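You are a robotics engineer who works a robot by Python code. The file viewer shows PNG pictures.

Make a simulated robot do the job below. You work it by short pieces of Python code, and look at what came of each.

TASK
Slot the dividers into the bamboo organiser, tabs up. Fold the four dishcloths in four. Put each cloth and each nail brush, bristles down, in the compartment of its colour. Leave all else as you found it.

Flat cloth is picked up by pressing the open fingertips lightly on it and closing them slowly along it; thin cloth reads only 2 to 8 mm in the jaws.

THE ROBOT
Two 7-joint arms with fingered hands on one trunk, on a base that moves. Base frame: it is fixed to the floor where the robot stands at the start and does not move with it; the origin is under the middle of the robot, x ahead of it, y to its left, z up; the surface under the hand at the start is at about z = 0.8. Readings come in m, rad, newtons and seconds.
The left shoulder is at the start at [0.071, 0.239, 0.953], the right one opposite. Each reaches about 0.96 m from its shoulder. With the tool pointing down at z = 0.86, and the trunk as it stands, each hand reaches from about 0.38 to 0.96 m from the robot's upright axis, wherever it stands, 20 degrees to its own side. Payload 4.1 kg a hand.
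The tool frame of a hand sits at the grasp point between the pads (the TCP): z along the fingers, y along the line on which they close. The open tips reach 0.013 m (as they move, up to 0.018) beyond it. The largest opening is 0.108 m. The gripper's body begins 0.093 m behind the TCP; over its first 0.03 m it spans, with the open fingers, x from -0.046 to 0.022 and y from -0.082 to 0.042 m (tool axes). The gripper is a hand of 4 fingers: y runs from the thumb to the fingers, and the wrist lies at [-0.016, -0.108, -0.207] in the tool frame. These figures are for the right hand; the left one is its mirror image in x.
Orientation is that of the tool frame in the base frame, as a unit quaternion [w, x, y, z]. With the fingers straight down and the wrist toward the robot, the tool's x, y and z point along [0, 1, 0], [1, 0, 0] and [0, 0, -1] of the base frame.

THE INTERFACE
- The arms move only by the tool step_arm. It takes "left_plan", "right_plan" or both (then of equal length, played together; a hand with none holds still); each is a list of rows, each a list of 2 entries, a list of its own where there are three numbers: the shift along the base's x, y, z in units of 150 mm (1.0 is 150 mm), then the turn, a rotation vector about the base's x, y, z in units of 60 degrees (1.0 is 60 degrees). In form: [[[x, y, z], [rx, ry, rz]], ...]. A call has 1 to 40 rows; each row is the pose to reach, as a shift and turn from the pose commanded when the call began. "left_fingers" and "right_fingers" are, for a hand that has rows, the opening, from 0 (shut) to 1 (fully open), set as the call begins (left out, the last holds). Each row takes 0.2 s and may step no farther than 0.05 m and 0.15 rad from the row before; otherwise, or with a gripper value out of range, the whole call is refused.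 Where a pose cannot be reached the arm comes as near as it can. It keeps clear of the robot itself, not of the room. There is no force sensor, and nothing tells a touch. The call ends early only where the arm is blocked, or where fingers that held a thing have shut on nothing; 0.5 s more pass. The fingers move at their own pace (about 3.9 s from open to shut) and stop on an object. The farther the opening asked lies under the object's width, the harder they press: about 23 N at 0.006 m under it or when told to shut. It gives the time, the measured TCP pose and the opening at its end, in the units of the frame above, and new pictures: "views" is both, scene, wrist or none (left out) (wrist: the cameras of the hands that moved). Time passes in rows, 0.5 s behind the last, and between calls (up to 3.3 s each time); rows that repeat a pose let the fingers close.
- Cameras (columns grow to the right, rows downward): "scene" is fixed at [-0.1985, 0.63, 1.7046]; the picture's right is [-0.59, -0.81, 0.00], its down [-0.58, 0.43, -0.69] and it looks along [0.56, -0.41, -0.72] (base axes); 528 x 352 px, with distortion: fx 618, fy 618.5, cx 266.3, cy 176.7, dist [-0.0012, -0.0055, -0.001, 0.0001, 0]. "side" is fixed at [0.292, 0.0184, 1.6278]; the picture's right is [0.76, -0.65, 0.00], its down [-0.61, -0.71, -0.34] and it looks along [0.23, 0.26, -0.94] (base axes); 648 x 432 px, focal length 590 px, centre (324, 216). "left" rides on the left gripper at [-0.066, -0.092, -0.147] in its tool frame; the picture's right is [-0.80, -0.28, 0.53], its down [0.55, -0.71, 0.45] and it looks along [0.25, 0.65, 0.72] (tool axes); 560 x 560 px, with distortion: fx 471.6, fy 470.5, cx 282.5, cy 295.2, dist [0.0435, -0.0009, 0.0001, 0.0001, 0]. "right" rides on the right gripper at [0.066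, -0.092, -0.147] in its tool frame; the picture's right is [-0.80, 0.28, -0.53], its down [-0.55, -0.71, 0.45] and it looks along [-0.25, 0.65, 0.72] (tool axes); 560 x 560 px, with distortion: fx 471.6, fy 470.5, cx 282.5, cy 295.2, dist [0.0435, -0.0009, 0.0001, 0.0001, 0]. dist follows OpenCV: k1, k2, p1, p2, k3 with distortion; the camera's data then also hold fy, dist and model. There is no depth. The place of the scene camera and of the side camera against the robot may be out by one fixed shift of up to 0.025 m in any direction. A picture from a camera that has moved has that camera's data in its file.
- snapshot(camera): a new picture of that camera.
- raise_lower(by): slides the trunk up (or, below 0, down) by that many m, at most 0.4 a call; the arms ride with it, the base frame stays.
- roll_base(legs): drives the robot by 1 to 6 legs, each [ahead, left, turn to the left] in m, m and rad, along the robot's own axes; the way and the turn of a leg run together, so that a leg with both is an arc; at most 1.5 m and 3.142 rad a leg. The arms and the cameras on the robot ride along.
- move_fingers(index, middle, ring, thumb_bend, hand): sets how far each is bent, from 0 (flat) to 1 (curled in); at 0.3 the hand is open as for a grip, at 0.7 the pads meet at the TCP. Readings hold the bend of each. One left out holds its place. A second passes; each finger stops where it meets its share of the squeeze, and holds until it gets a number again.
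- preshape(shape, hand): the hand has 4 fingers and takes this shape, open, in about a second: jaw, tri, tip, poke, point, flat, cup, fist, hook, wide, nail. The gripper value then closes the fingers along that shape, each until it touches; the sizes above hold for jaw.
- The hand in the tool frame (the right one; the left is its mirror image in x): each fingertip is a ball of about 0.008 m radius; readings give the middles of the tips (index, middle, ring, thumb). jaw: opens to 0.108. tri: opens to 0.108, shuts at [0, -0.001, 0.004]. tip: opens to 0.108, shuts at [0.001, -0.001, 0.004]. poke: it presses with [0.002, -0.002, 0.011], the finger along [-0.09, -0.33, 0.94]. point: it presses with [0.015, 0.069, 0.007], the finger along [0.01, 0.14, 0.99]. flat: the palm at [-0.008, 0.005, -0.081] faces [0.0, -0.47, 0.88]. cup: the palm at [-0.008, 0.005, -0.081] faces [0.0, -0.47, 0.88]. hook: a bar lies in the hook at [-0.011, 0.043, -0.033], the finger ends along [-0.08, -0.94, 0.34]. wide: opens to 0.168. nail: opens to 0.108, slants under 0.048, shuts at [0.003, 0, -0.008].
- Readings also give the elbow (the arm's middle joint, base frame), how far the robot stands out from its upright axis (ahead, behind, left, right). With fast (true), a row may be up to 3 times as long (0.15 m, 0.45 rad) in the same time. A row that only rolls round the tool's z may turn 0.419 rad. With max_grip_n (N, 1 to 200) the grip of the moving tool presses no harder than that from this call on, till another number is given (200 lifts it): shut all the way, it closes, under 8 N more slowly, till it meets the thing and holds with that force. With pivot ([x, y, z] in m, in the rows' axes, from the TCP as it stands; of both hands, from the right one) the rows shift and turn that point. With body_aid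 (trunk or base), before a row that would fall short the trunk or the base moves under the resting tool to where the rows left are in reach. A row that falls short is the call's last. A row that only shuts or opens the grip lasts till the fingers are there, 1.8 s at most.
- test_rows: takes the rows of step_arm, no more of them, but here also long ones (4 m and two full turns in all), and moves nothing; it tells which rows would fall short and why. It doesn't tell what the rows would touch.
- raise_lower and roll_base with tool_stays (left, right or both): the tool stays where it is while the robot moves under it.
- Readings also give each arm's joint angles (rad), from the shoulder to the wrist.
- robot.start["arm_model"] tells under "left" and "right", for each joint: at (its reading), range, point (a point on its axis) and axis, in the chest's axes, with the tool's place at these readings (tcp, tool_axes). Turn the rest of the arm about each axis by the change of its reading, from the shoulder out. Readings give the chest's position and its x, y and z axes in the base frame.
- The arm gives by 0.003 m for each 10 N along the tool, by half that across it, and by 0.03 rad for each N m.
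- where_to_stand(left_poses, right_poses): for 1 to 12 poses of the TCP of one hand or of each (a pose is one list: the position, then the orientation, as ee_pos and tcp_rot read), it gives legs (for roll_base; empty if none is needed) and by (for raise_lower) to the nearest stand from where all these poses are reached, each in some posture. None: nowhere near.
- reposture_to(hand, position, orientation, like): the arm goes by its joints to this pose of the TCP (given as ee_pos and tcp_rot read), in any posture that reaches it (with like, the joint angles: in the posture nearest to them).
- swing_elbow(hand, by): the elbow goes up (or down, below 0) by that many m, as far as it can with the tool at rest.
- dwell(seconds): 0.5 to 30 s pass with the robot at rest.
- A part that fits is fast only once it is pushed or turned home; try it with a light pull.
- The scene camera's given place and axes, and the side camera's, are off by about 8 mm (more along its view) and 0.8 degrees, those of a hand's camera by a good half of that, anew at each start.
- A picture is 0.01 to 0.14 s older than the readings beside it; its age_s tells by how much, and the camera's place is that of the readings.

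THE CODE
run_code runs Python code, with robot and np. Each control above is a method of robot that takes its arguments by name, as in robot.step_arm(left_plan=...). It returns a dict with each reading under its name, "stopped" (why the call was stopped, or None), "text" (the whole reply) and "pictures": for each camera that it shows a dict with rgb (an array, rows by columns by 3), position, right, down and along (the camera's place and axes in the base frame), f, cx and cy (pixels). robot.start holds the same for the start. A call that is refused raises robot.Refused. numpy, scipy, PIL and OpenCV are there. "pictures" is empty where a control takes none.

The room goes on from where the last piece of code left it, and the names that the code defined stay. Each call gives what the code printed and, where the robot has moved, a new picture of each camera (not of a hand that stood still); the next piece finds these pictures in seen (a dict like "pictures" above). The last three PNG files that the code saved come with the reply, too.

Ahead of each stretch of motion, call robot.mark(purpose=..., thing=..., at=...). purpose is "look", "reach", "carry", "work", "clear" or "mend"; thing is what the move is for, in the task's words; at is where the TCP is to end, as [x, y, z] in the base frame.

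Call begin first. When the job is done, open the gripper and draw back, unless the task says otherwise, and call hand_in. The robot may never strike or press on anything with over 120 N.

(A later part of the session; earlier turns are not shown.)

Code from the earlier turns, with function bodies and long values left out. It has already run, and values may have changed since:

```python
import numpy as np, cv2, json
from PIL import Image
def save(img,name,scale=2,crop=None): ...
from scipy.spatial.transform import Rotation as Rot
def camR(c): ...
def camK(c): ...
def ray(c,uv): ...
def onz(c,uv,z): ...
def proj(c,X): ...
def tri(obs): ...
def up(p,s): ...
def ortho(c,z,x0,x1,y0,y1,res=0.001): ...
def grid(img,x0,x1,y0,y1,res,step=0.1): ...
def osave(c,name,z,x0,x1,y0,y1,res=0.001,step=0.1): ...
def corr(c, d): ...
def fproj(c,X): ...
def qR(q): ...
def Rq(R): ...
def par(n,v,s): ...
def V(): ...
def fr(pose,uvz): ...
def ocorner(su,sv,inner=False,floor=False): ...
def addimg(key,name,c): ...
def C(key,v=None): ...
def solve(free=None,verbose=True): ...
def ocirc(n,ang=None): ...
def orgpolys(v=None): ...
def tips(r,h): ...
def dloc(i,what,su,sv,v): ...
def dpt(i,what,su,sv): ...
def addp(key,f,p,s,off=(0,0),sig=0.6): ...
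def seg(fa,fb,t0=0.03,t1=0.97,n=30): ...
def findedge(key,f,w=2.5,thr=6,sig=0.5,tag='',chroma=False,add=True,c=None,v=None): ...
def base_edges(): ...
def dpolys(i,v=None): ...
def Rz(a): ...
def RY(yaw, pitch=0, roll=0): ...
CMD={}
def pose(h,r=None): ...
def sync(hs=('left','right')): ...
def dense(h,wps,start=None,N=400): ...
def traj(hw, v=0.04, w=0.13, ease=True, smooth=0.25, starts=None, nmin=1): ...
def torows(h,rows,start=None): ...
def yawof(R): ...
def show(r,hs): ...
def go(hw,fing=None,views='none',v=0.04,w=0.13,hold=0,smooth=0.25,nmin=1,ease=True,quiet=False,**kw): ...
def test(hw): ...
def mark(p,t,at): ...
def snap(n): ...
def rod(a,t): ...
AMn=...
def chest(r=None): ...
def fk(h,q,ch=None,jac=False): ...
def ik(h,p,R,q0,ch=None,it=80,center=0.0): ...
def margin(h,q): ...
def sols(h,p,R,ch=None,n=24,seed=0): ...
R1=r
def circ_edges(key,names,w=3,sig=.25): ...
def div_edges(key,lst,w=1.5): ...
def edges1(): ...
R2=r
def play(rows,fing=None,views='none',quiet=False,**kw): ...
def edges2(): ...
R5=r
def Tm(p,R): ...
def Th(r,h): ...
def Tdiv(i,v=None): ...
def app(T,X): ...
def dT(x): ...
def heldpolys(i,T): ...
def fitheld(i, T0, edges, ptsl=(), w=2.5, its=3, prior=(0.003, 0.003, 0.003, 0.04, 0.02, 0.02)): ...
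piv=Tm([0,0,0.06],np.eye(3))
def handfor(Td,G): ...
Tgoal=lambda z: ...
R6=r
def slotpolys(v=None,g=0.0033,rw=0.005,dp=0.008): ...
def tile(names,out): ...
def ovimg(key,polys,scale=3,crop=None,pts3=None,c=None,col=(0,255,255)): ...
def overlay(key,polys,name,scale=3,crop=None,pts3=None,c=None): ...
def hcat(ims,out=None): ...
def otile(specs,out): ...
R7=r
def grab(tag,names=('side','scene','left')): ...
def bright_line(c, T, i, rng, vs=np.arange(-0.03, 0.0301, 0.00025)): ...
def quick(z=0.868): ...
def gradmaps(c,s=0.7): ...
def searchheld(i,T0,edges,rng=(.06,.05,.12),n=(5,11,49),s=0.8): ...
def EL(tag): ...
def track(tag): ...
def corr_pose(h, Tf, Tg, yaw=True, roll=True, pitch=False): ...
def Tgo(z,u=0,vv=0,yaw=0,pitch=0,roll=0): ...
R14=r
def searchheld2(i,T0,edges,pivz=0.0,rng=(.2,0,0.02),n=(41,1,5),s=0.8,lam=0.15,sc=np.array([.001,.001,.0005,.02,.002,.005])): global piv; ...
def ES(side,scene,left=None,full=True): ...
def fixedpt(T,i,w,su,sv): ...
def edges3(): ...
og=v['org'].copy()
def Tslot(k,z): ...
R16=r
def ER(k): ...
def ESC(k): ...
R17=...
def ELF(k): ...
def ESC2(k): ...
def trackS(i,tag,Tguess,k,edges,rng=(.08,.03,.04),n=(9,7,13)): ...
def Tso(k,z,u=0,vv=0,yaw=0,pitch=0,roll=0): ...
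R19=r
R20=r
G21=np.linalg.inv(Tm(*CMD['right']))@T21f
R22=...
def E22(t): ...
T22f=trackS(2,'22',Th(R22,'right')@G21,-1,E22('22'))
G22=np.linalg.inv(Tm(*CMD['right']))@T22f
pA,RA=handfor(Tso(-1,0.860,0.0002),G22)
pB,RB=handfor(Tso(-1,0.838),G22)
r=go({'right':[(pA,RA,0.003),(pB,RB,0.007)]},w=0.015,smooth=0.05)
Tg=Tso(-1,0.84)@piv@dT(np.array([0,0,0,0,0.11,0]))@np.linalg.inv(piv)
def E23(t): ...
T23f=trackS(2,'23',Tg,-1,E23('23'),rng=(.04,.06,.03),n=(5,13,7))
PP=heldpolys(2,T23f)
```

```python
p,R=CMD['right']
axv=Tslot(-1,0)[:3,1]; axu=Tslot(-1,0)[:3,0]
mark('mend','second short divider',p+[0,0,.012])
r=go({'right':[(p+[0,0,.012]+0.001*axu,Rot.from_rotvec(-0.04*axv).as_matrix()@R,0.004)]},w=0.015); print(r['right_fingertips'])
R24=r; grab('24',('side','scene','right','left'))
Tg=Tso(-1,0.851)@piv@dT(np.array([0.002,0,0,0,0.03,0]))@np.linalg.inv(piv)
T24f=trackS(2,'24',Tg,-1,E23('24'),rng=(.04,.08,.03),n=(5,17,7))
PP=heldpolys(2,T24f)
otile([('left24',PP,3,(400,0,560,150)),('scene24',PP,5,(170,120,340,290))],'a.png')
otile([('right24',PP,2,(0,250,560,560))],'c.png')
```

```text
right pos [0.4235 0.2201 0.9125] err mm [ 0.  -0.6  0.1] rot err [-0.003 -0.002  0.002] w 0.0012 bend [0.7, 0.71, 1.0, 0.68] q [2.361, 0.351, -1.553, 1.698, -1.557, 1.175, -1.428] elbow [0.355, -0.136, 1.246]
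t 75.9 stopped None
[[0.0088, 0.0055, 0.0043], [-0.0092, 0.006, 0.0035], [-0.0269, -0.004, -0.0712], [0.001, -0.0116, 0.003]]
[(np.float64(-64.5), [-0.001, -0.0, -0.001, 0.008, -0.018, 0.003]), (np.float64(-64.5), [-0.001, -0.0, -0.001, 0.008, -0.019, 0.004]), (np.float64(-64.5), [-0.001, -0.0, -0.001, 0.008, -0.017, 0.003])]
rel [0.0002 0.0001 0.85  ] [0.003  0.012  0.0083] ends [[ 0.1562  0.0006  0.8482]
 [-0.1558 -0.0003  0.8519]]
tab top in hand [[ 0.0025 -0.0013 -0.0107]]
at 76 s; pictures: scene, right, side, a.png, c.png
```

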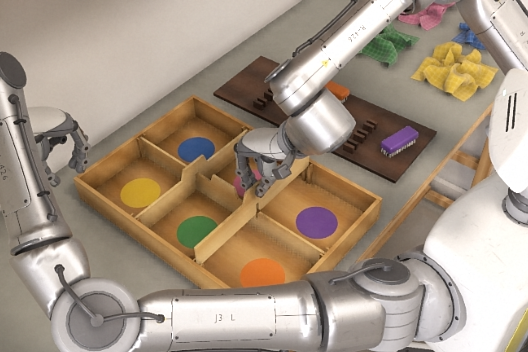

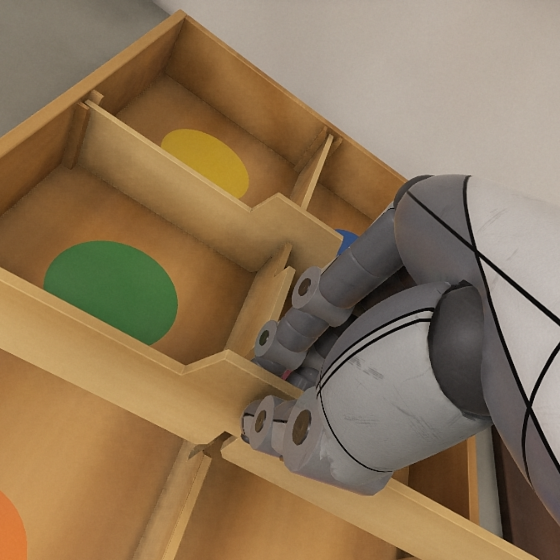

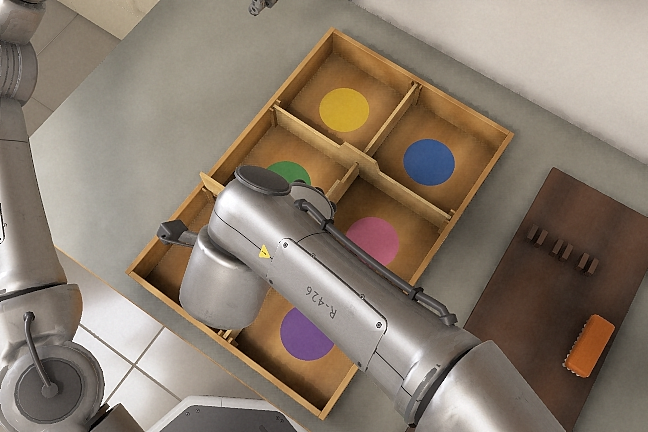

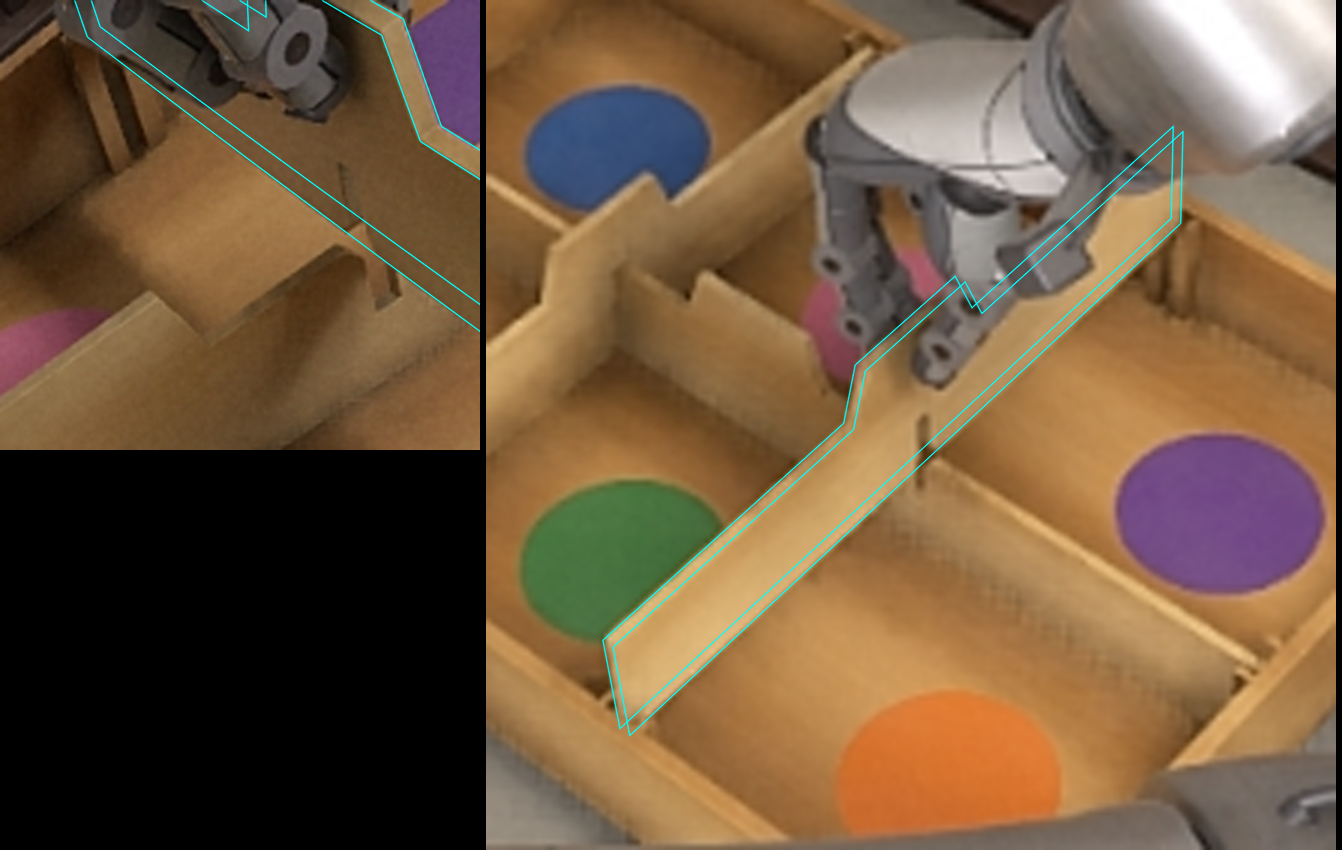

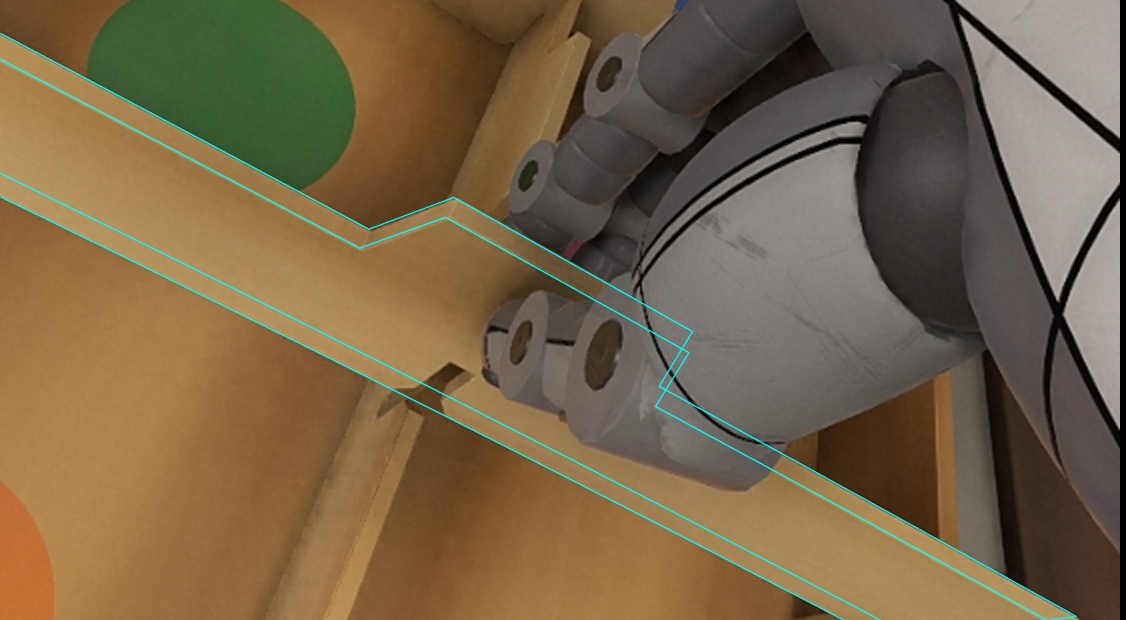

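```python
G24=np.linalg.inv(Tm(*CMD['right']))@T24f
mark('carry','second short divider',handfor(Tslot(-1,0.805),G24)[0])
pA,RA=handfor(Tso(-1,0.847,0.0003,0,0.002,-0.003,0.005),G24); pB,RB=handfor(Tso(-1,0.832,0.0003,0,0.001,-0.003,0.003),G24)
r=go({'right':[(pA,RA,0.002),(pB,RB,0.005)]},w=0.015,smooth=0.05); print(r['right_fingertips'])
R25=r; grab('25',('side','scene','right','left'))
PP=heldpolys(2,Tso(-1,0.832))
otile([('right25',PP,1.5,(0,250,560,560)),('scene25',PP,4,(170,120,340,290))],'a.png')
```

```text
right pos [0.4237 0.2195 0.8943] err mm [ 0.2 -0.3 -0.1] rot err [-0.002 -0.002  0.004] w 0.0004 bend [0.7, 0.7, 1.0, 0.68] q [2.344, 0.34, -1.569, 1.728, -1.602, 1.148, -1.368] elbow [0.36, -0.133, 1.24]
t 77.8 stopped None
[[0.0102, 0.0042, 0.0042], [-0.0092, 0.006, 0.0035], [-0.0269, -0.004, -0.0712], [0.001, -0.0116, 0.003]]
at 78 s; pictures: scene, right, side, a.png
```

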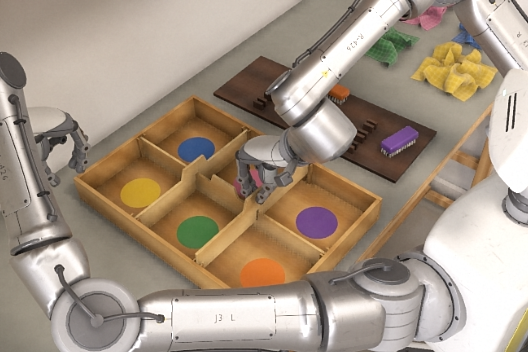

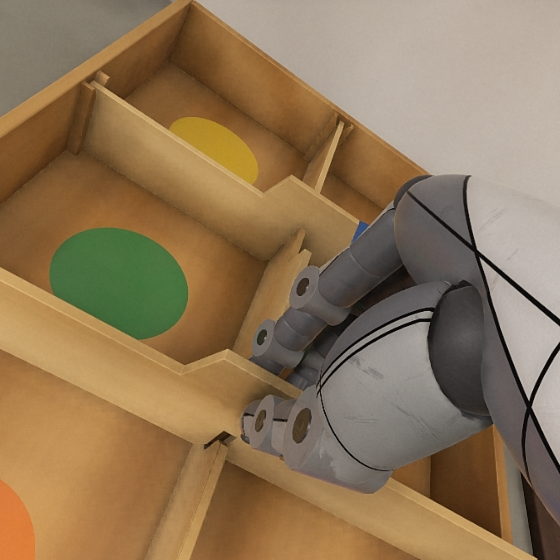

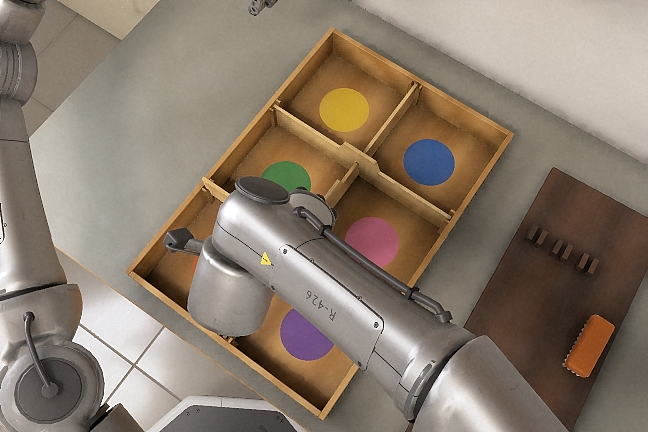

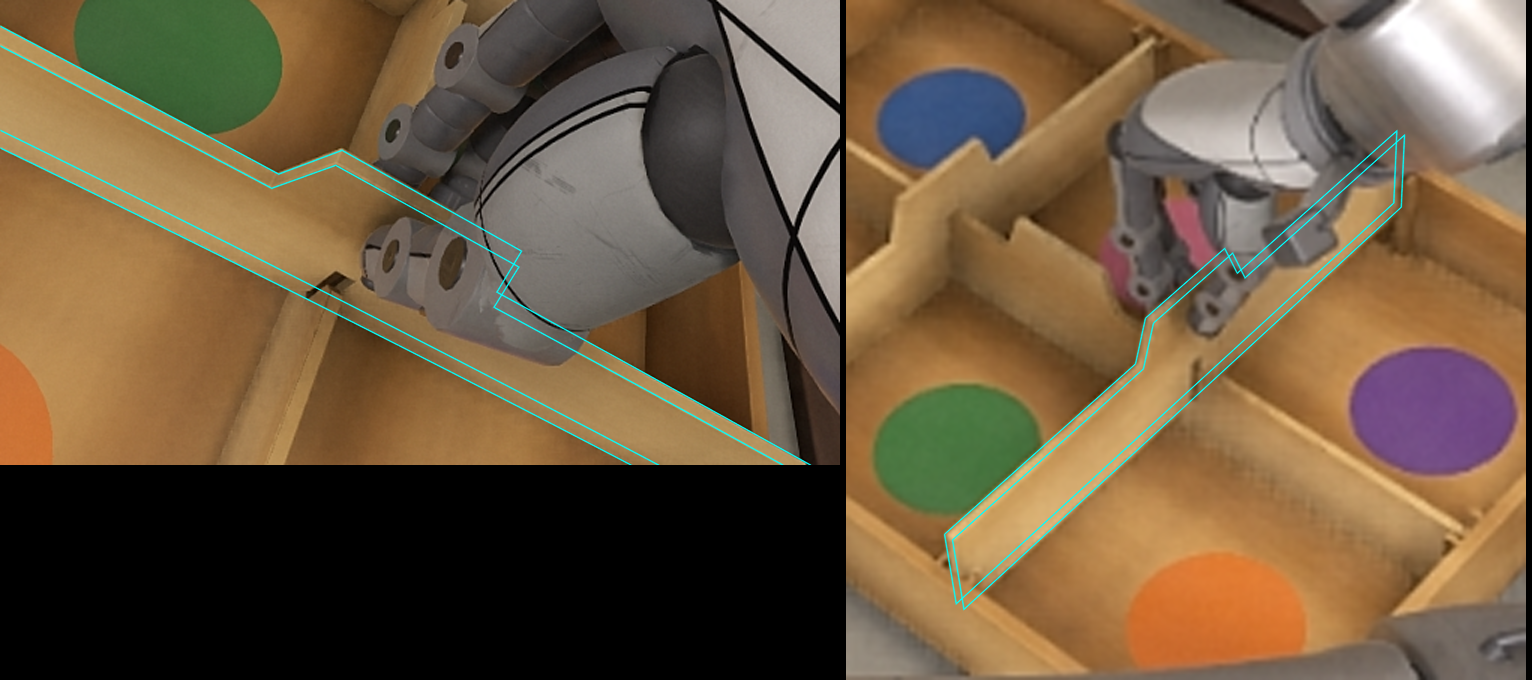

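```python
pA,RA=handfor(Tso(-1,0.812),G24); pB,RB=handfor(Tso(-1,0.8025),G24)
r=go({'right':[(pA,RA,0.008),(pB,RB,0.004)]},w=0.02,smooth=0.05); print(r['right_fingertips'])
R26=r; grab('26',('side','scene','right','left'))
PP=heldpolys(2,Tso(-1,0.8048))
otile([('right26',PP,1.5,(0,250,560,560)),('scene26',PP,4,(170,120,340,290))],'a.png')
```

```text
right pos [0.4225 0.2196 0.8686] err mm [-0.8 -0.   3.7] rot err [0.002 0.003 0.007] w 0.0012 bend [0.7, 0.7, 1.0, 0.68] q [2.335, 0.305, -1.604, 1.749, -1.642, 1.117, -1.306] elbow [0.363, -0.122, 1.233]
t 79.7 stopped None
[[0.0089, 0.0048, 0.0043], [-0.0092, 0.006, 0.0035], [-0.0269, -0.004, -0.0712], [0.001, -0.0116, 0.003]]
at 80 s; pictures: scene, right, side, a.png
```

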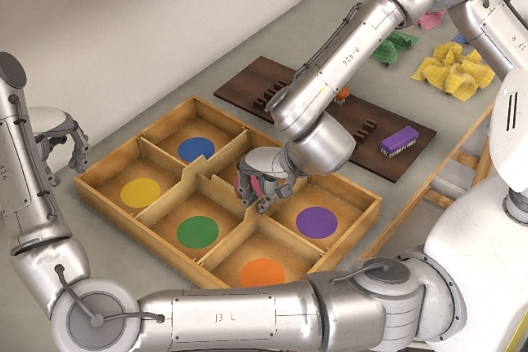

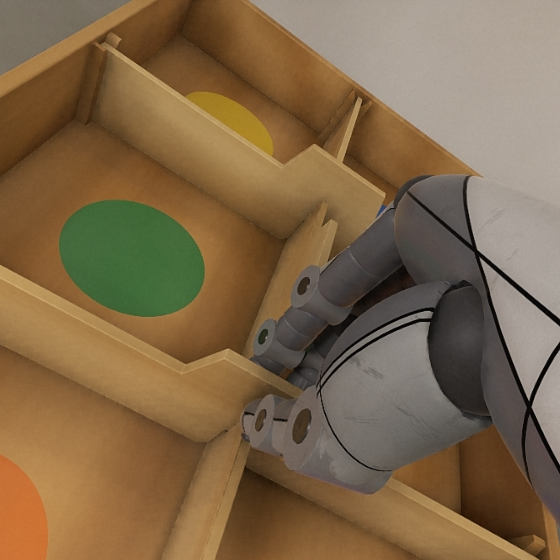

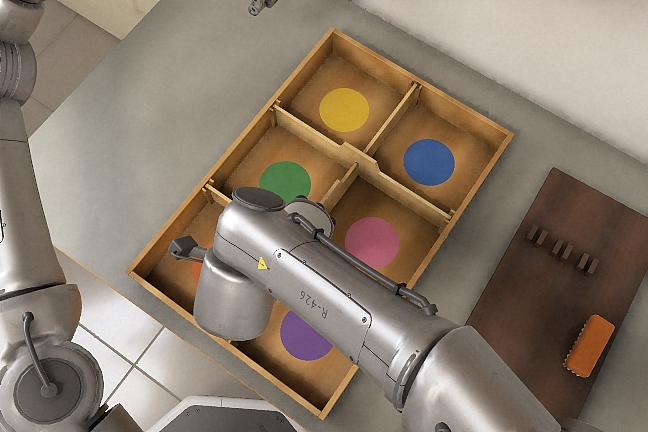

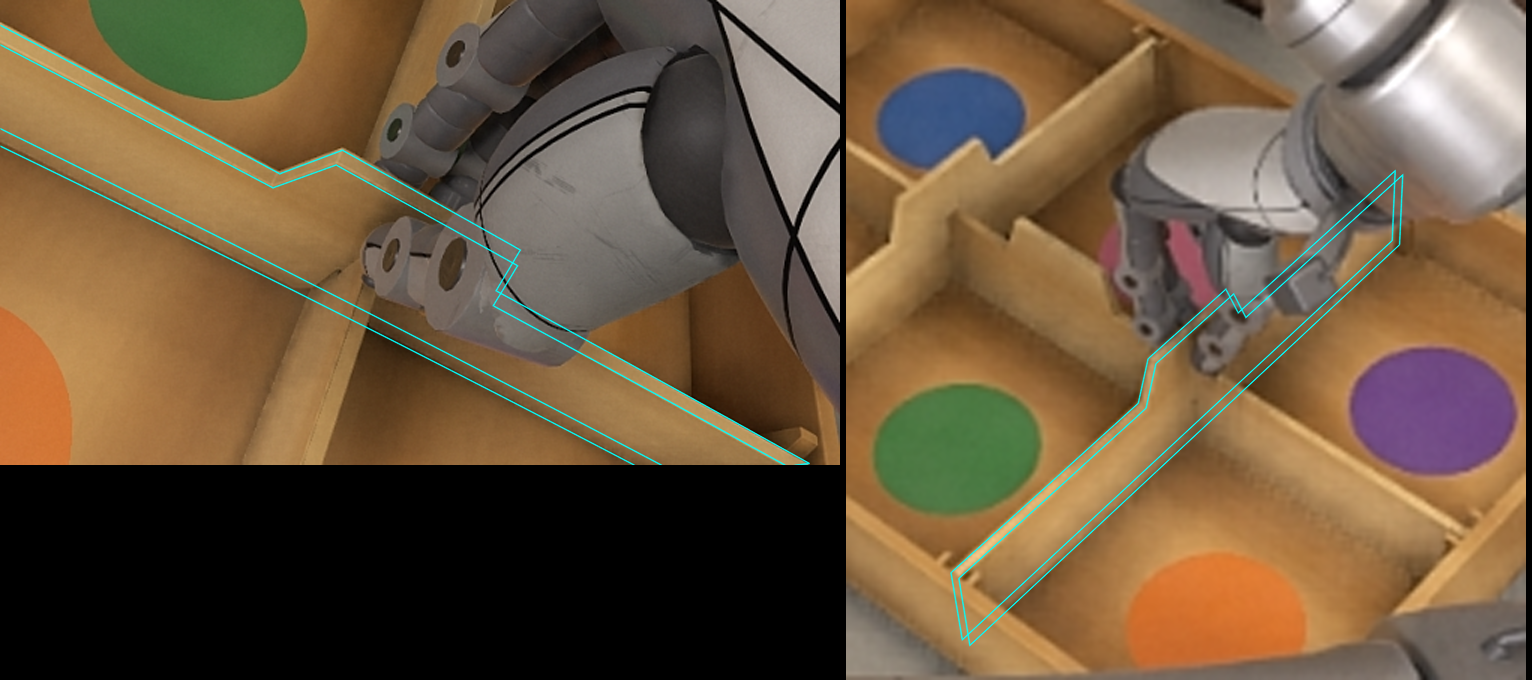

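```python
p,R=CMD['right']
mark('clear','second short divider',p+[0,0,.11])
r=play({'right':[(p+[0,0,0.003],R)]*4},fing={'right':0.18})
r=go({'right':[(p+[0,0,.05],R,0.025),(p+[0.02,-0.03,.12],RY(0.2))]},smooth=0.12)
# table frame from wall lines
ZT=0.7985
def wallpts():
    out={}
    out['back']=np.array([onz(C('right1'),[2,110.5],ZT),onz(C('right1'),[352,137],ZT),onz(C('right2'),[2,94],ZT),onz(C('right2'),[256,95],ZT),onz(C('side0'),[350,1],ZT),onz(C('side0'),[646,163],ZT)])
    out['front']=np.array([onz(C('side0'),[1,206],ZT),onz(C('side0'),[305,428],ZT),onz(C('scene1'),[493,102],ZT),onz(C('scene0'),[283,348],ZT),onz(C('right14'),[497,470],ZT),onz(C('right14'),[500,168],ZT)])
    out['left']=np.array([onz(C('side14'),[159,0],ZT),onz(C('side14'),[35,130],ZT)])
    return out
W=wallpts()
for k in W: print(k,W[k])
a=np.polyfit(W['back'][:,1],W['back'][:,0],1); TH=-np.arctan(a[0]); print(TH)
def t2b(u,v_,z=0): return np.array([u*np.cos(TH)-v_*np.sin(TH),u*np.sin(TH)+v_*np.cos(TH),z])
def b2t(P):
    P=np.array(P,float); return np.stack([P[...,0]*np.cos(TH)+P[...,1]*np.sin(TH),-P[...,0]*np.sin(TH)+P[...,1]*np.cos(TH),P[...,2]],-1)
for k in W: print(k,b2t(W[k]))
print('org',b2t([og[0],og[1],0]))
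def tortho(c,z,u0,u1,v0,v1,res=0.001,step=0.05,g=True):
    c2=dict(c); Rt=Rz(-TH); c2['position']=Rt@c['position']
    for k in('right','down','along'): c2[k]=Rt@c[k]
    im=ortho(c2,z,u0,u1,v0,v1,res)
    return grid(im,u0,u1,v0,v1,res,step) if g else im
Image.fromarray(tortho(C('scene21'),ZT,0.2,0.95,-0.95,0.6,0.001,0.1)).save('a.png')
hcat([tortho(C('right2'),ZT+.005,0.25,0.92,-0.92,-0.3,0.0008),tortho(C('right21'),ZT+.005,0.25,0.92,-0.92,-0.3,0.0008)],'b.png')
hcat([tortho(C('left3'),ZT+.005,0.25,0.92,-0.92,-0.3,0.0008),tortho(C('left5'),ZT+.005,0.25,0.92,-0.92,-0.3,0.0008)],'c.png')
```

```text
right pos [0.4226 0.2192 0.869 ] err mm [-0.7 -0.4  1.1] rot err [-0.005 -0.004 -0.002] w 0.023 bend [0.62, 0.62, 0.97, 0.59] q [2.34, 0.302, -1.604, 1.747, -1.641, 1.126, -1.3] elbow [0.361, -0.121, 1.234]
t 81.0 stopped None
right pos [0.4425 0.1896 0.9851] err mm [-0.8 -0.   0.2] rot err [0.001 0.002 0.005] w 0.0207 bend [0.63, 0.63, 0.95, 0.62] q [2.37, 0.463, -1.506, 1.599, -1.407, 1.288, -1.676] elbow [0.351, -0.176, 1.262]
t 82.8 stopped None
back [[ 0.9566 -0.1268  0.7985]
 [ 1.09   -0.6413  0.7985]
 [ 1.0017 -0.2978  0.7985]
 [ 1.0902 -0.6447  0.7985]
 [ 0.7879  0.511   0.7985]
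 [ 0.9313 -0.023   0.7985]]
front [[ 0.1326  0.5744  0.7985]
 [ 0.2762  0.0291  0.7985]
 [ 0.3968 -0.4317  0.7985]
 [ 0.194   0.332   0.7985]
 [ 0.3577 -0.2731  0.7985]
 [ 0.4978 -0.7849  0.7985]]
left [[0.538  0.7303 0.7985]
 [0.2403 0.6525 0.7985]]
0.2555540015448555
back [[ 0.8934 -0.3645  0.7985]
 [ 0.8925 -0.896   0.7985]
 [ 0.8938 -0.5413  0.7985]
 [ 0.8918 -0.8994  0.7985]
 [ 0.8915  0.2952  0.7985]
 [ 0.8952 -0.2577  0.7985]]
front [[ 0.2734  0.5222  0.7985]
 [ 0.2745 -0.0417  0.7985]
 [ 0.2748 -0.518   0.7985]
 [ 0.2716  0.2722  0.7985]
 [ 0.277  -0.3547  0.7985]
 [ 0.2833 -0.8852  0.7985]]
left [[0.7051 0.5706 0.7985]
 [0.3975 0.5705 0.7985]]
org [0.5431 0.1057 0.    ]
at 83 s; pictures: scene, right, side, a.png, b.png, c.png
```

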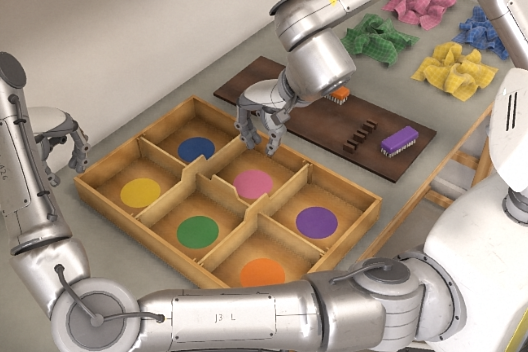

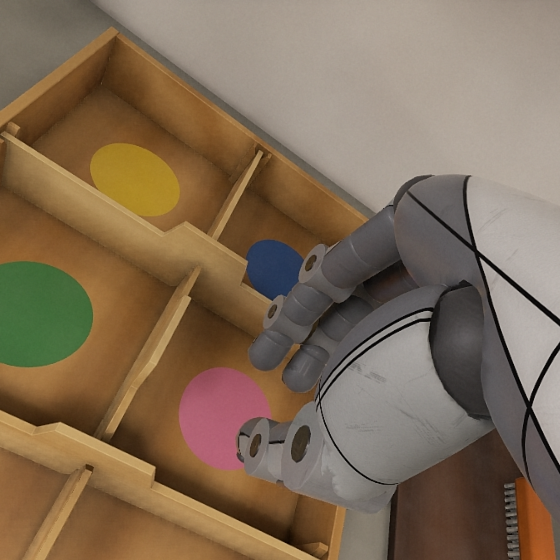

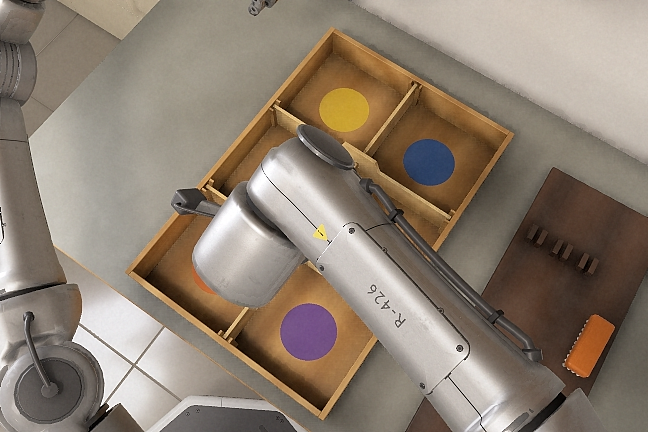

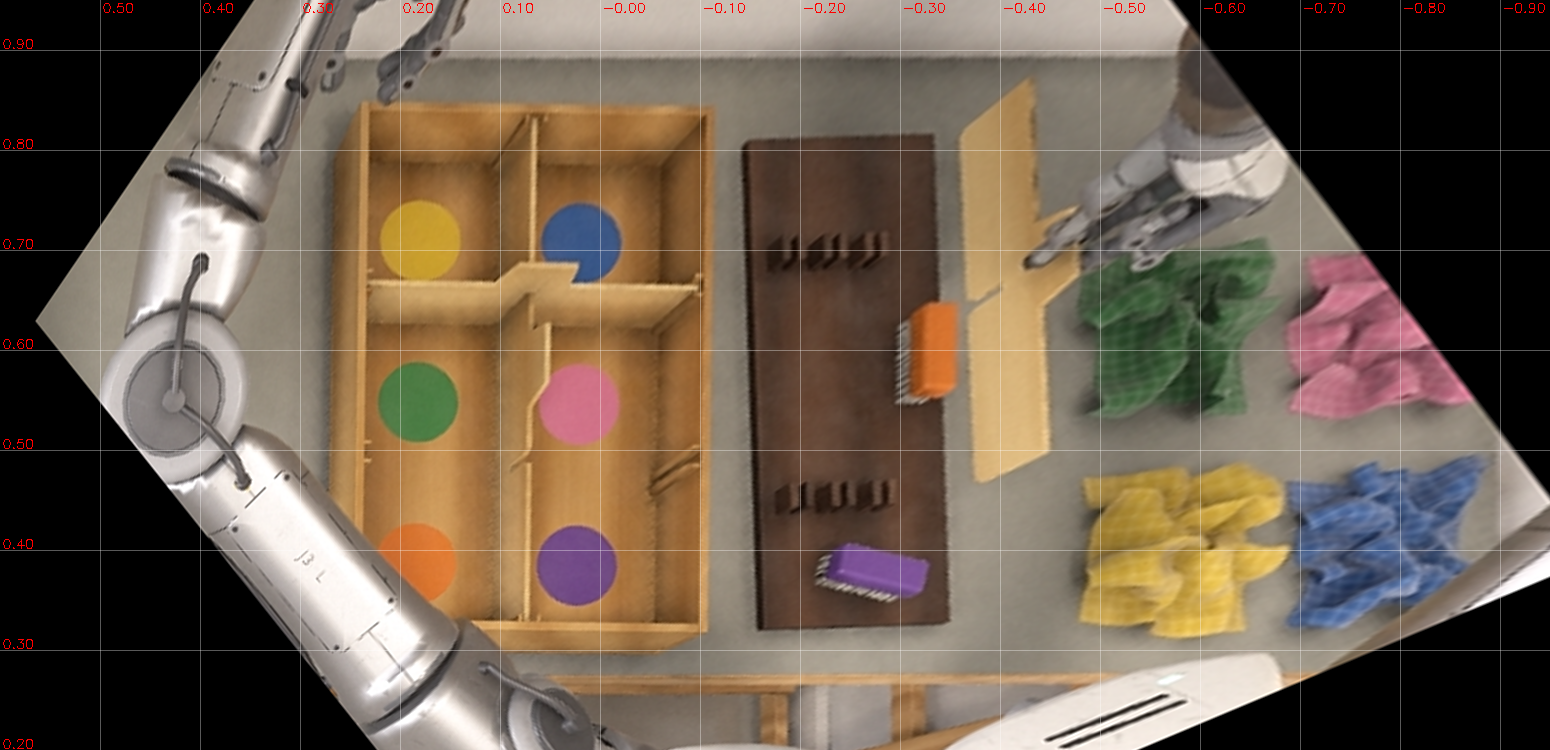

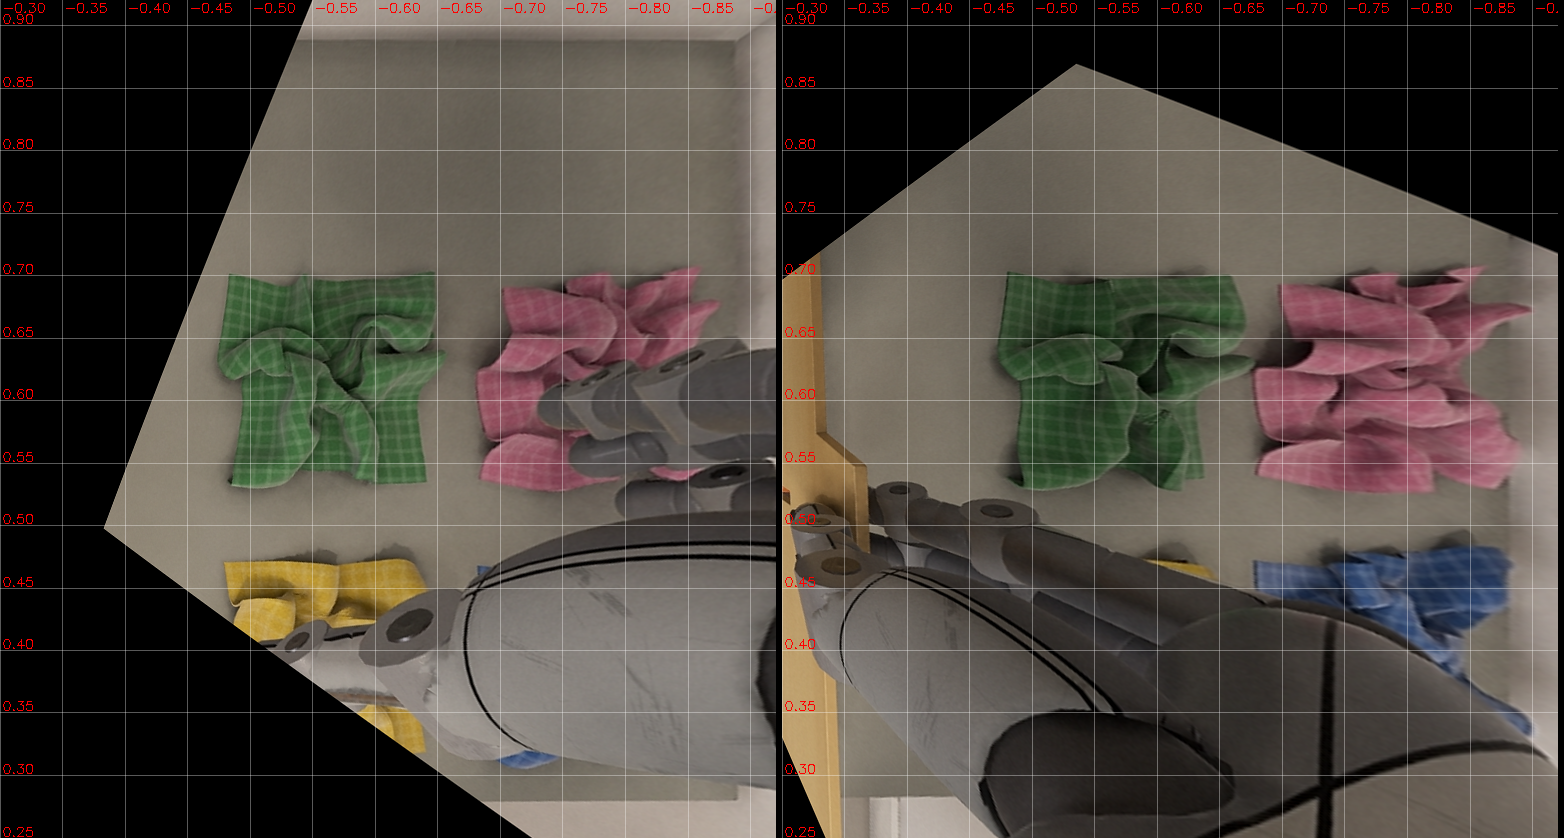

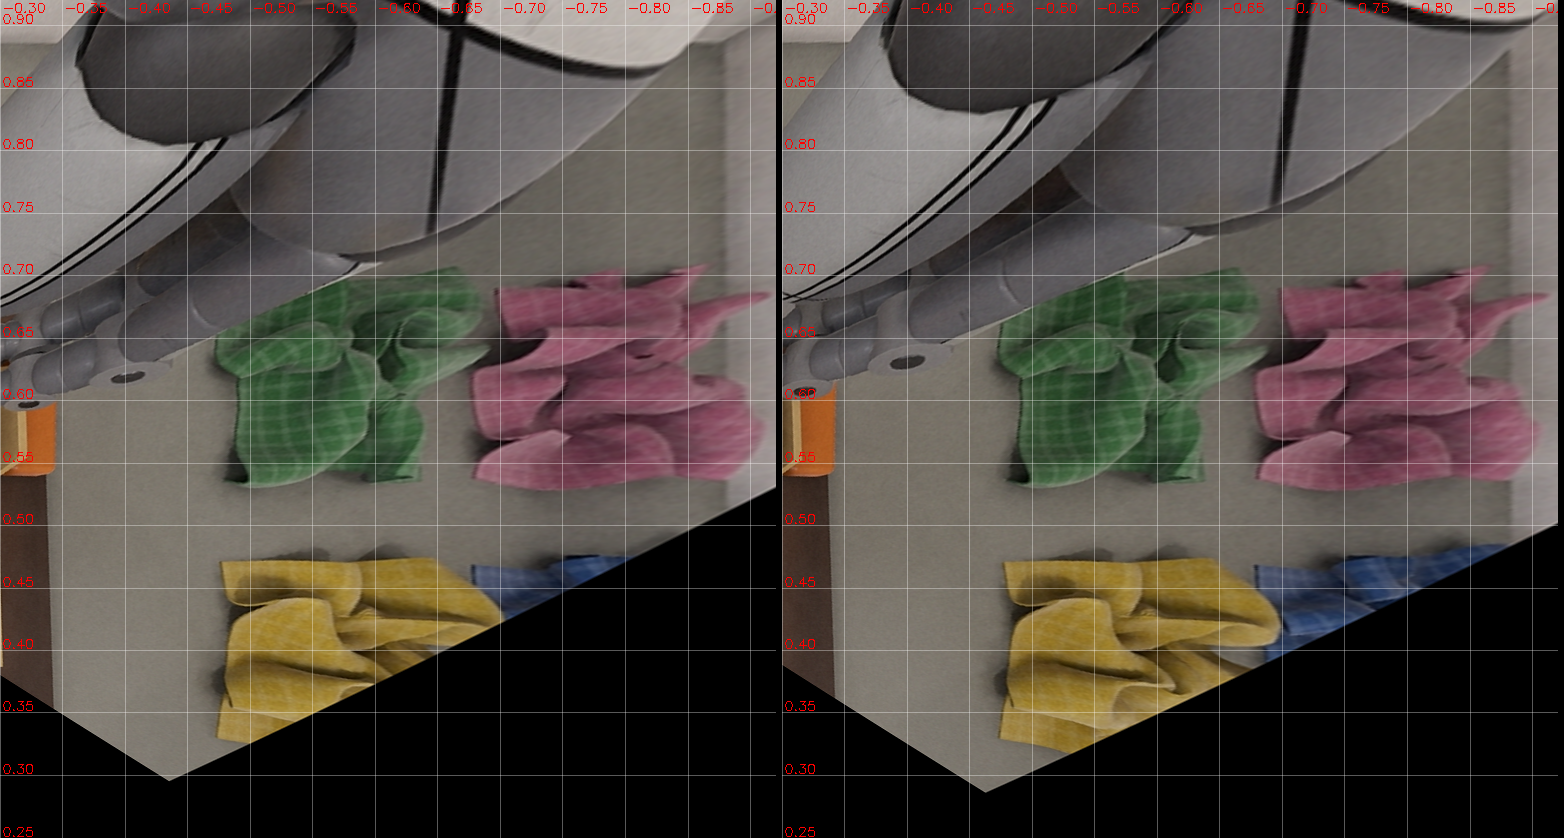

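```python
print('base front',b2t(onz(C('side0'),[190,396],0.3)),b2t(onz(C('side0'),[263,399],0.3)),b2t(onz(C('side0'),[190,396],0.4)))
def manifold(h,p,R,ch,seeds,step=0.12,n=40):
    out=[]
    for q0 in seeds:
        q,e,ps=ik(h,p,R,q0,ch,it=150)
        if e>1e-3: continue
        for sgn in(1,-1):
            qq=q.copy(); nprev=None
            for k in range(n):
                _,_,ps,J=fk(h,qq,ch,True); out.append((qq.copy(),ps[3],margin(h,qq)))
                nv=np.linalg.svd(J)[2][-1]
                if nprev is None: nv*=sgn
                elif nv@nprev<0: nv=-nv
                nprev=nv; qq,e,_=ik(h,p,R,qq+step*nv,ch,it=6)
                if e>1e-3 or margin(h,qq)<0.05: break
        break
    return out
NF=[[1.76,1.19,-1.49,2.0,-1.7,1.3,-1.6],[1.0,.8,-.7,1.6,-1.0,1.2,-1.8],[2.1,.6,-1.7,1.3,-1.5,1.3,-1.6]]
FL=[[1.7,1.0,-1.2,2.0,1.5,-1.3,1.2],[1.0,.8,-.7,1.9,2.0,-1.2,1.0],[2.1,.4,-1.5,1.6,1.3,-1.4,1.6]]
for dz in(0.1,0.3):
  ch=(np.array([0.003,0,0.953+dz]),np.eye(3)); print('trunk',dz)
  for h,fam,nm,ys,yw in(('right',NF,'NF',(-0.35,),0.),('right',FL,'FL',(-0.35,),0.),('left',FL,'FL',(-0.1,),-0.35)):
    for x in(0.35,0.5,0.7):
      for y in ys:
        for z in(0.81,1.08):
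          o=[a for a in manifold(h,[x,y,z],RY(yw),ch,fam) if a[2]>0.12]
          if not o: print(h,nm,x,y,z,'none'); continue
          lo=min(o,key=lambda a:a[1][2]); hi=max(o,key=lambda a:a[2])
          print(h,nm,x,y,z,'low elbow',np.round(lo[1],2),np.round(lo[0],1),'| best',np.round(hi[1],2),round(hi[2],2))
```

```text
base front [0.1787 0.214  0.3   ] [0.2633 0.0795 0.3   ] [0.1869 0.1934 0.4   ]
trunk 0.1
right NF 0.35 -0.35 0.81 none
right NF 0.35 -0.35 1.08 low elbow [ 0.07 -0.61  1.14] [ 2.8  2.1 -2.   2.3 -1.4  1.6 -2.4] | best [-0.03 -0.55  1.25] 0.22
right NF 0.5 -0.35 0.81 low elbow [ 0.18 -0.5   0.79] [ 0.2  0.7  0.3  2.2 -2.4  1.8 -2.9] | best [ 0.17 -0.61  0.98] 0.34
right NF 0.5 -0.35 1.08 low elbow [ 0.26 -0.58  1.07] [ 0.9  1.4 -0.   1.9 -1.7  1.9 -2.5] | best [ 0.18 -0.6   1.17] 0.53
right NF 0.7 -0.35 0.81 low elbow [ 0.31 -0.49  0.88] [ 0.7  0.8 -0.1  1.5 -2.4  1.5 -2.9] | best [ 0.34 -0.51  1.17] 0.61
right NF 0.7 -0.35 1.08 low elbow [ 0.38 -0.49  1.06] [ 1.2  1.  -0.2  1.4 -2.2  1.8 -2.9] | best [ 0.31 -0.52  1.2 ] 0.27
right FL 0.35 -0.35 0.81 none
right FL 0.35 -0.35 1.08 none
right FL 0.5 -0.35 0.81 none
right FL 0.5 -0.35 1.08 low elbow [ 0.24 -0.59  1.07] [ 0.9  1.4 -0.1  2.3  1.5 -1.8  1. ] | best [ 0.24 -0.59  1.07] 0.17
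right FL 0.7 -0.35 0.81 low elbow [ 0.35 -0.32  0.79] [ 0.7  0.3  0.2  1.7  0.2 -1.8  0.1] | best [ 0.3  -0.53  0.93] 0.67
right FL 0.7 -0.35 1.08 low elbow [ 0.38 -0.48  1.04] [ 1.2  1.  -0.3  1.7  1.  -1.8  0.6] | best [ 0.3  -0.53  1.2 ] 0.75
left FL 0.35 -0.1 0.81 none
left FL 0.35 -0.1 1.08 none
left FL 0.5 -0.1 0.81 low elbow [0.41 0.25 0.86] [ 1.   0.3 -1.1  2.2  0.5 -1.9  1.3] | best [0.41 0.17 1.28] 0.32
left FL 0.5 -0.1 1.08 low elbow [0.47 0.26 1.16] [ 1.7  0.5 -0.9  2.1  1.3 -1.8  1.5] | best [0.44 0.29 1.22] 0.39
left FL 0.7 -0.1 0.81 low elbow [0.36 0.09 0.83] [ 0.9 -0.2 -0.3  1.4 -0.  -1.6  0.3] | best [0.47 0.26 1.1 ] 0.87
left FL 0.7 -0.1 1.08 low elbow [0.47 0.15 1.04] [ 1.5  0.1 -0.5  1.4  0.6 -1.9  0.7] | best [0.42 0.24 1.28] 0.9
trunk 0.3
right NF 0.35 -0.35 0.81 none
right NF 0.35 -0.35 1.08 none
right NF 0.5 -0.35 0.81 low elbow [ 0.09 -0.5   0.97] [-0.   0.8 -0.   2.  -2.6  1.2 -2.8] | best [ 0.14 -0.58  1.08] 0.35
right NF 0.5 -0.35 1.08 low elbow [ 0.22 -0.54  1.06] [ 0.4  0.9  0.2  2.2 -2.2  1.9 -2.7] | best [ 0.17 -0.61  1.24] 0.35
right NF 0.7 -0.35 0.81 low elbow [ 0.28 -0.48  1.04] [ 0.5  0.8 -0.4  1.3 -2.4  1.  -2.8] | best [ 0.37 -0.49  1.23] 0.8
right NF 0.7 -0.35 1.08 low elbow [ 0.34 -0.49  1.12] [ 0.8  0.9 -0.1  1.5 -2.3  1.6 -2.9] | best [ 0.32 -0.52  1.4 ] 0.49
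right FL 0.35 -0.35 0.81 low elbow [ 0.02 -0.6   1.12] [-0.3  1.3 -0.8  2.4 -0.1 -1.   1.4] | best [ 0.22 -0.6   1.26] 0.18
right FL 0.35 -0.35 1.08 none
right FL 0.5 -0.35 0.81 low elbow [ 0.1  -0.26  0.87] [ 0.   0.1  0.1  2.1  0.1 -1.5 -0.1] | best [ 0.27 -0.58  1.25] 0.42
right FL 0.5 -0.35 1.08 none
right FL 0.7 -0.35 0.81 low elbow [ 0.27 -0.29  0.93] [ 0.4  0.2  0.1  1.5  0.1 -1.3 -0. ] | best [ 0.27 -0.47  1.01] 0.95
right FL 0.7 -0.35 1.08 low elbow [ 0.37 -0.36  1.03] [ 0.8  0.4  0.1  1.8  0.4 -1.9  0.2] | best [ 0.31 -0.54  1.19] 0.64
left FL 0.35 -0.1 0.81 low elbow [0.09 0.21 0.87] [ 0.  -0.  -1.2  2.  -0.4 -1.6  0.7] | best [0.11 0.22 0.87] 0.41
left FL 0.35 -0.1 1.08 none
left FL 0.5 -0.1 0.81 low elbow [0.17 0.16 0.89] [ 0.2 -0.1 -0.8  1.8 -0.3 -1.4  0.5] | best [0.4  0.29 1.05] 0.63
left FL 0.5 -0.1 1.08 low elbow [0.46 0.26 1.16] [ 1.2  0.4 -1.1  2.2  0.7 -1.8  1.5] | best [0.35 0.16 1.56] 0.29
left FL 0.7 -0.1 0.81 low elbow [0.31 0.11 0.97] [ 0.7 -0.2 -0.4  1.1 -0.1 -1.1  0.4] | best [0.45 0.23 1.14] 0.68
left FL 0.7 -0.1 1.08 low elbow [0.38 0.07 1.07] [ 1.  -0.3 -0.2  1.4 -0.  -1.7  0.3] | best [0.47 0.27 1.32] 0.89
at 83 s; pictures: none, as the robot has not moved
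```

```python
def follow(h,q,rows,ch,center=0.0,pw=1,W=None,sub=2):
    m=AMn[h]; lo,hi=m['rg'].T; mid=(lo+hi)/2; half=(hi-lo)/2; q=np.array(q,float); out=[]
    for p,R in rows:
        for k in range(6):
            pp,RR,ps,J=fk(h,q,ch,True); e=np.r_[np.array(p)-pp,Rot.from_matrix(R@RR.T).as_rotvec()]
            Ji=J.T@np.linalg.inv(J@J.T+1e-5*np.eye(6)); dq=Ji@e
            if k==0 and center: dq+=center*(np.eye(7)-Ji@J)@(-np.sign(q-mid)*np.abs((q-mid)/half)**pw)
            dq*=min(1,0.4/(np.abs(dq).max()+1e-9)); q=np.clip(q+dq,lo,hi)
        pp,RR,ps=fk(h,q,ch); out.append((q.copy(),ps,np.linalg.norm(pp-p)))
    return out
def replay(h,ra,rb,**k):
    rows=traj({h:[pose(h,rb)]},starts={h:pose(h,ra)})[h]
    o=follow(h,ra[h+'_joint angles'],rows,chest(ra),**k); return np.round(o[-1][0]-rb[h+'_joint angles'],2)
for k in [dict(),dict(center=.03),dict(center=.1),dict(center=.1,pw=3)]:
    print(k)
    for h,a,b in[('right',robot.start,R1),('left',robot.start,R1),('left',R5,R6),('right',R2,R14),('right',R16,R17),('left',R7,R14),('right',R19,R20)]: print('  ',h,replay(h,a,b,**k))
```

```text
{}
   right [-0.19 -0.05  0.3  -0.01 -0.14  0.16 -0.03]
   left [-0.01  0.03 -0.02 -0.01  0.02  0.03 -0.02]
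   left [-0.01 -0.    0.   -0.01  0.   -0.   -0.01]
   right [-0.21  0.01  0.35 -0.03 -0.25  0.24  0.03]
   right [ 0.   -0.01 -0.02 -0.02  0.01 -0.01 -0.01]
   left [-0.01 -0.01  0.01 -0.02 -0.01 -0.01 -0.01]
   right [ 0.   -0.01 -0.01 -0.01  0.01 -0.01 -0.01]
{'center': 0.03}
   right [-0.17 -0.04  0.26 -0.01 -0.12  0.14 -0.02]
   left [-0.01  0.03 -0.02 -0.01  0.02  0.03 -0.02]
   left [-0.05 -0.02  0.06 -0.01 -0.02 -0.02  0.01]
   right [-0.21  0.01  0.35 -0.03 -0.25  0.24  0.03]
   right [-0.02 -0.01  0.02 -0.02 -0.02  0.01 -0.01]
   left [-0.04 -0.03  0.07 -0.02 -0.04 -0.03  0.01]
   right [-0.03 -0.    0.03 -0.01 -0.02  0.02 -0.  ]
{'center': 0.1}
   right [-0.14 -0.03  0.2  -0.01 -0.09  0.11 -0.02]
   left [ 0.61 -0.41 -0.36  0.05 -0.26 -0.38  0.21]
   left [-0.13 -0.06  0.17 -0.01 -0.05 -0.07  0.04]
   right [-0.21  0.01  0.35 -0.03 -0.24  0.24  0.03]
   right [-0.05 -0.01  0.07 -0.02 -0.06  0.05 -0.01]
   left [-0.11 -0.07  0.2  -0.02 -0.09 -0.08  0.04]
   right [-0.07  0.01  0.11 -0.02 -0.08  0.08  0.01]
{'center': 0.1, 'pw': 3}
   right [-0.1  -0.02  0.14 -0.01 -0.07  0.08 -0.01]
   left [-0.04 -0.    0.04 -0.01 -0.    0.   -0.  ]
   left [-0.02 -0.01  0.02 -0.01 -0.   -0.01 -0.01]
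   right [-0.17  0.01  0.27 -0.03 -0.19  0.19  0.03]
   right [-0.03 -0.01  0.03 -0.02 -0.03  0.03 -0.01]
   left [-0.02 -0.02  0.03 -0.02 -0.02 -0.02 -0.  ]
   right [-0.04  0.01  0.06 -0.01 -0.04  0.04  0.  ]
at 83 s; pictures: none, as the robot has not moved
```

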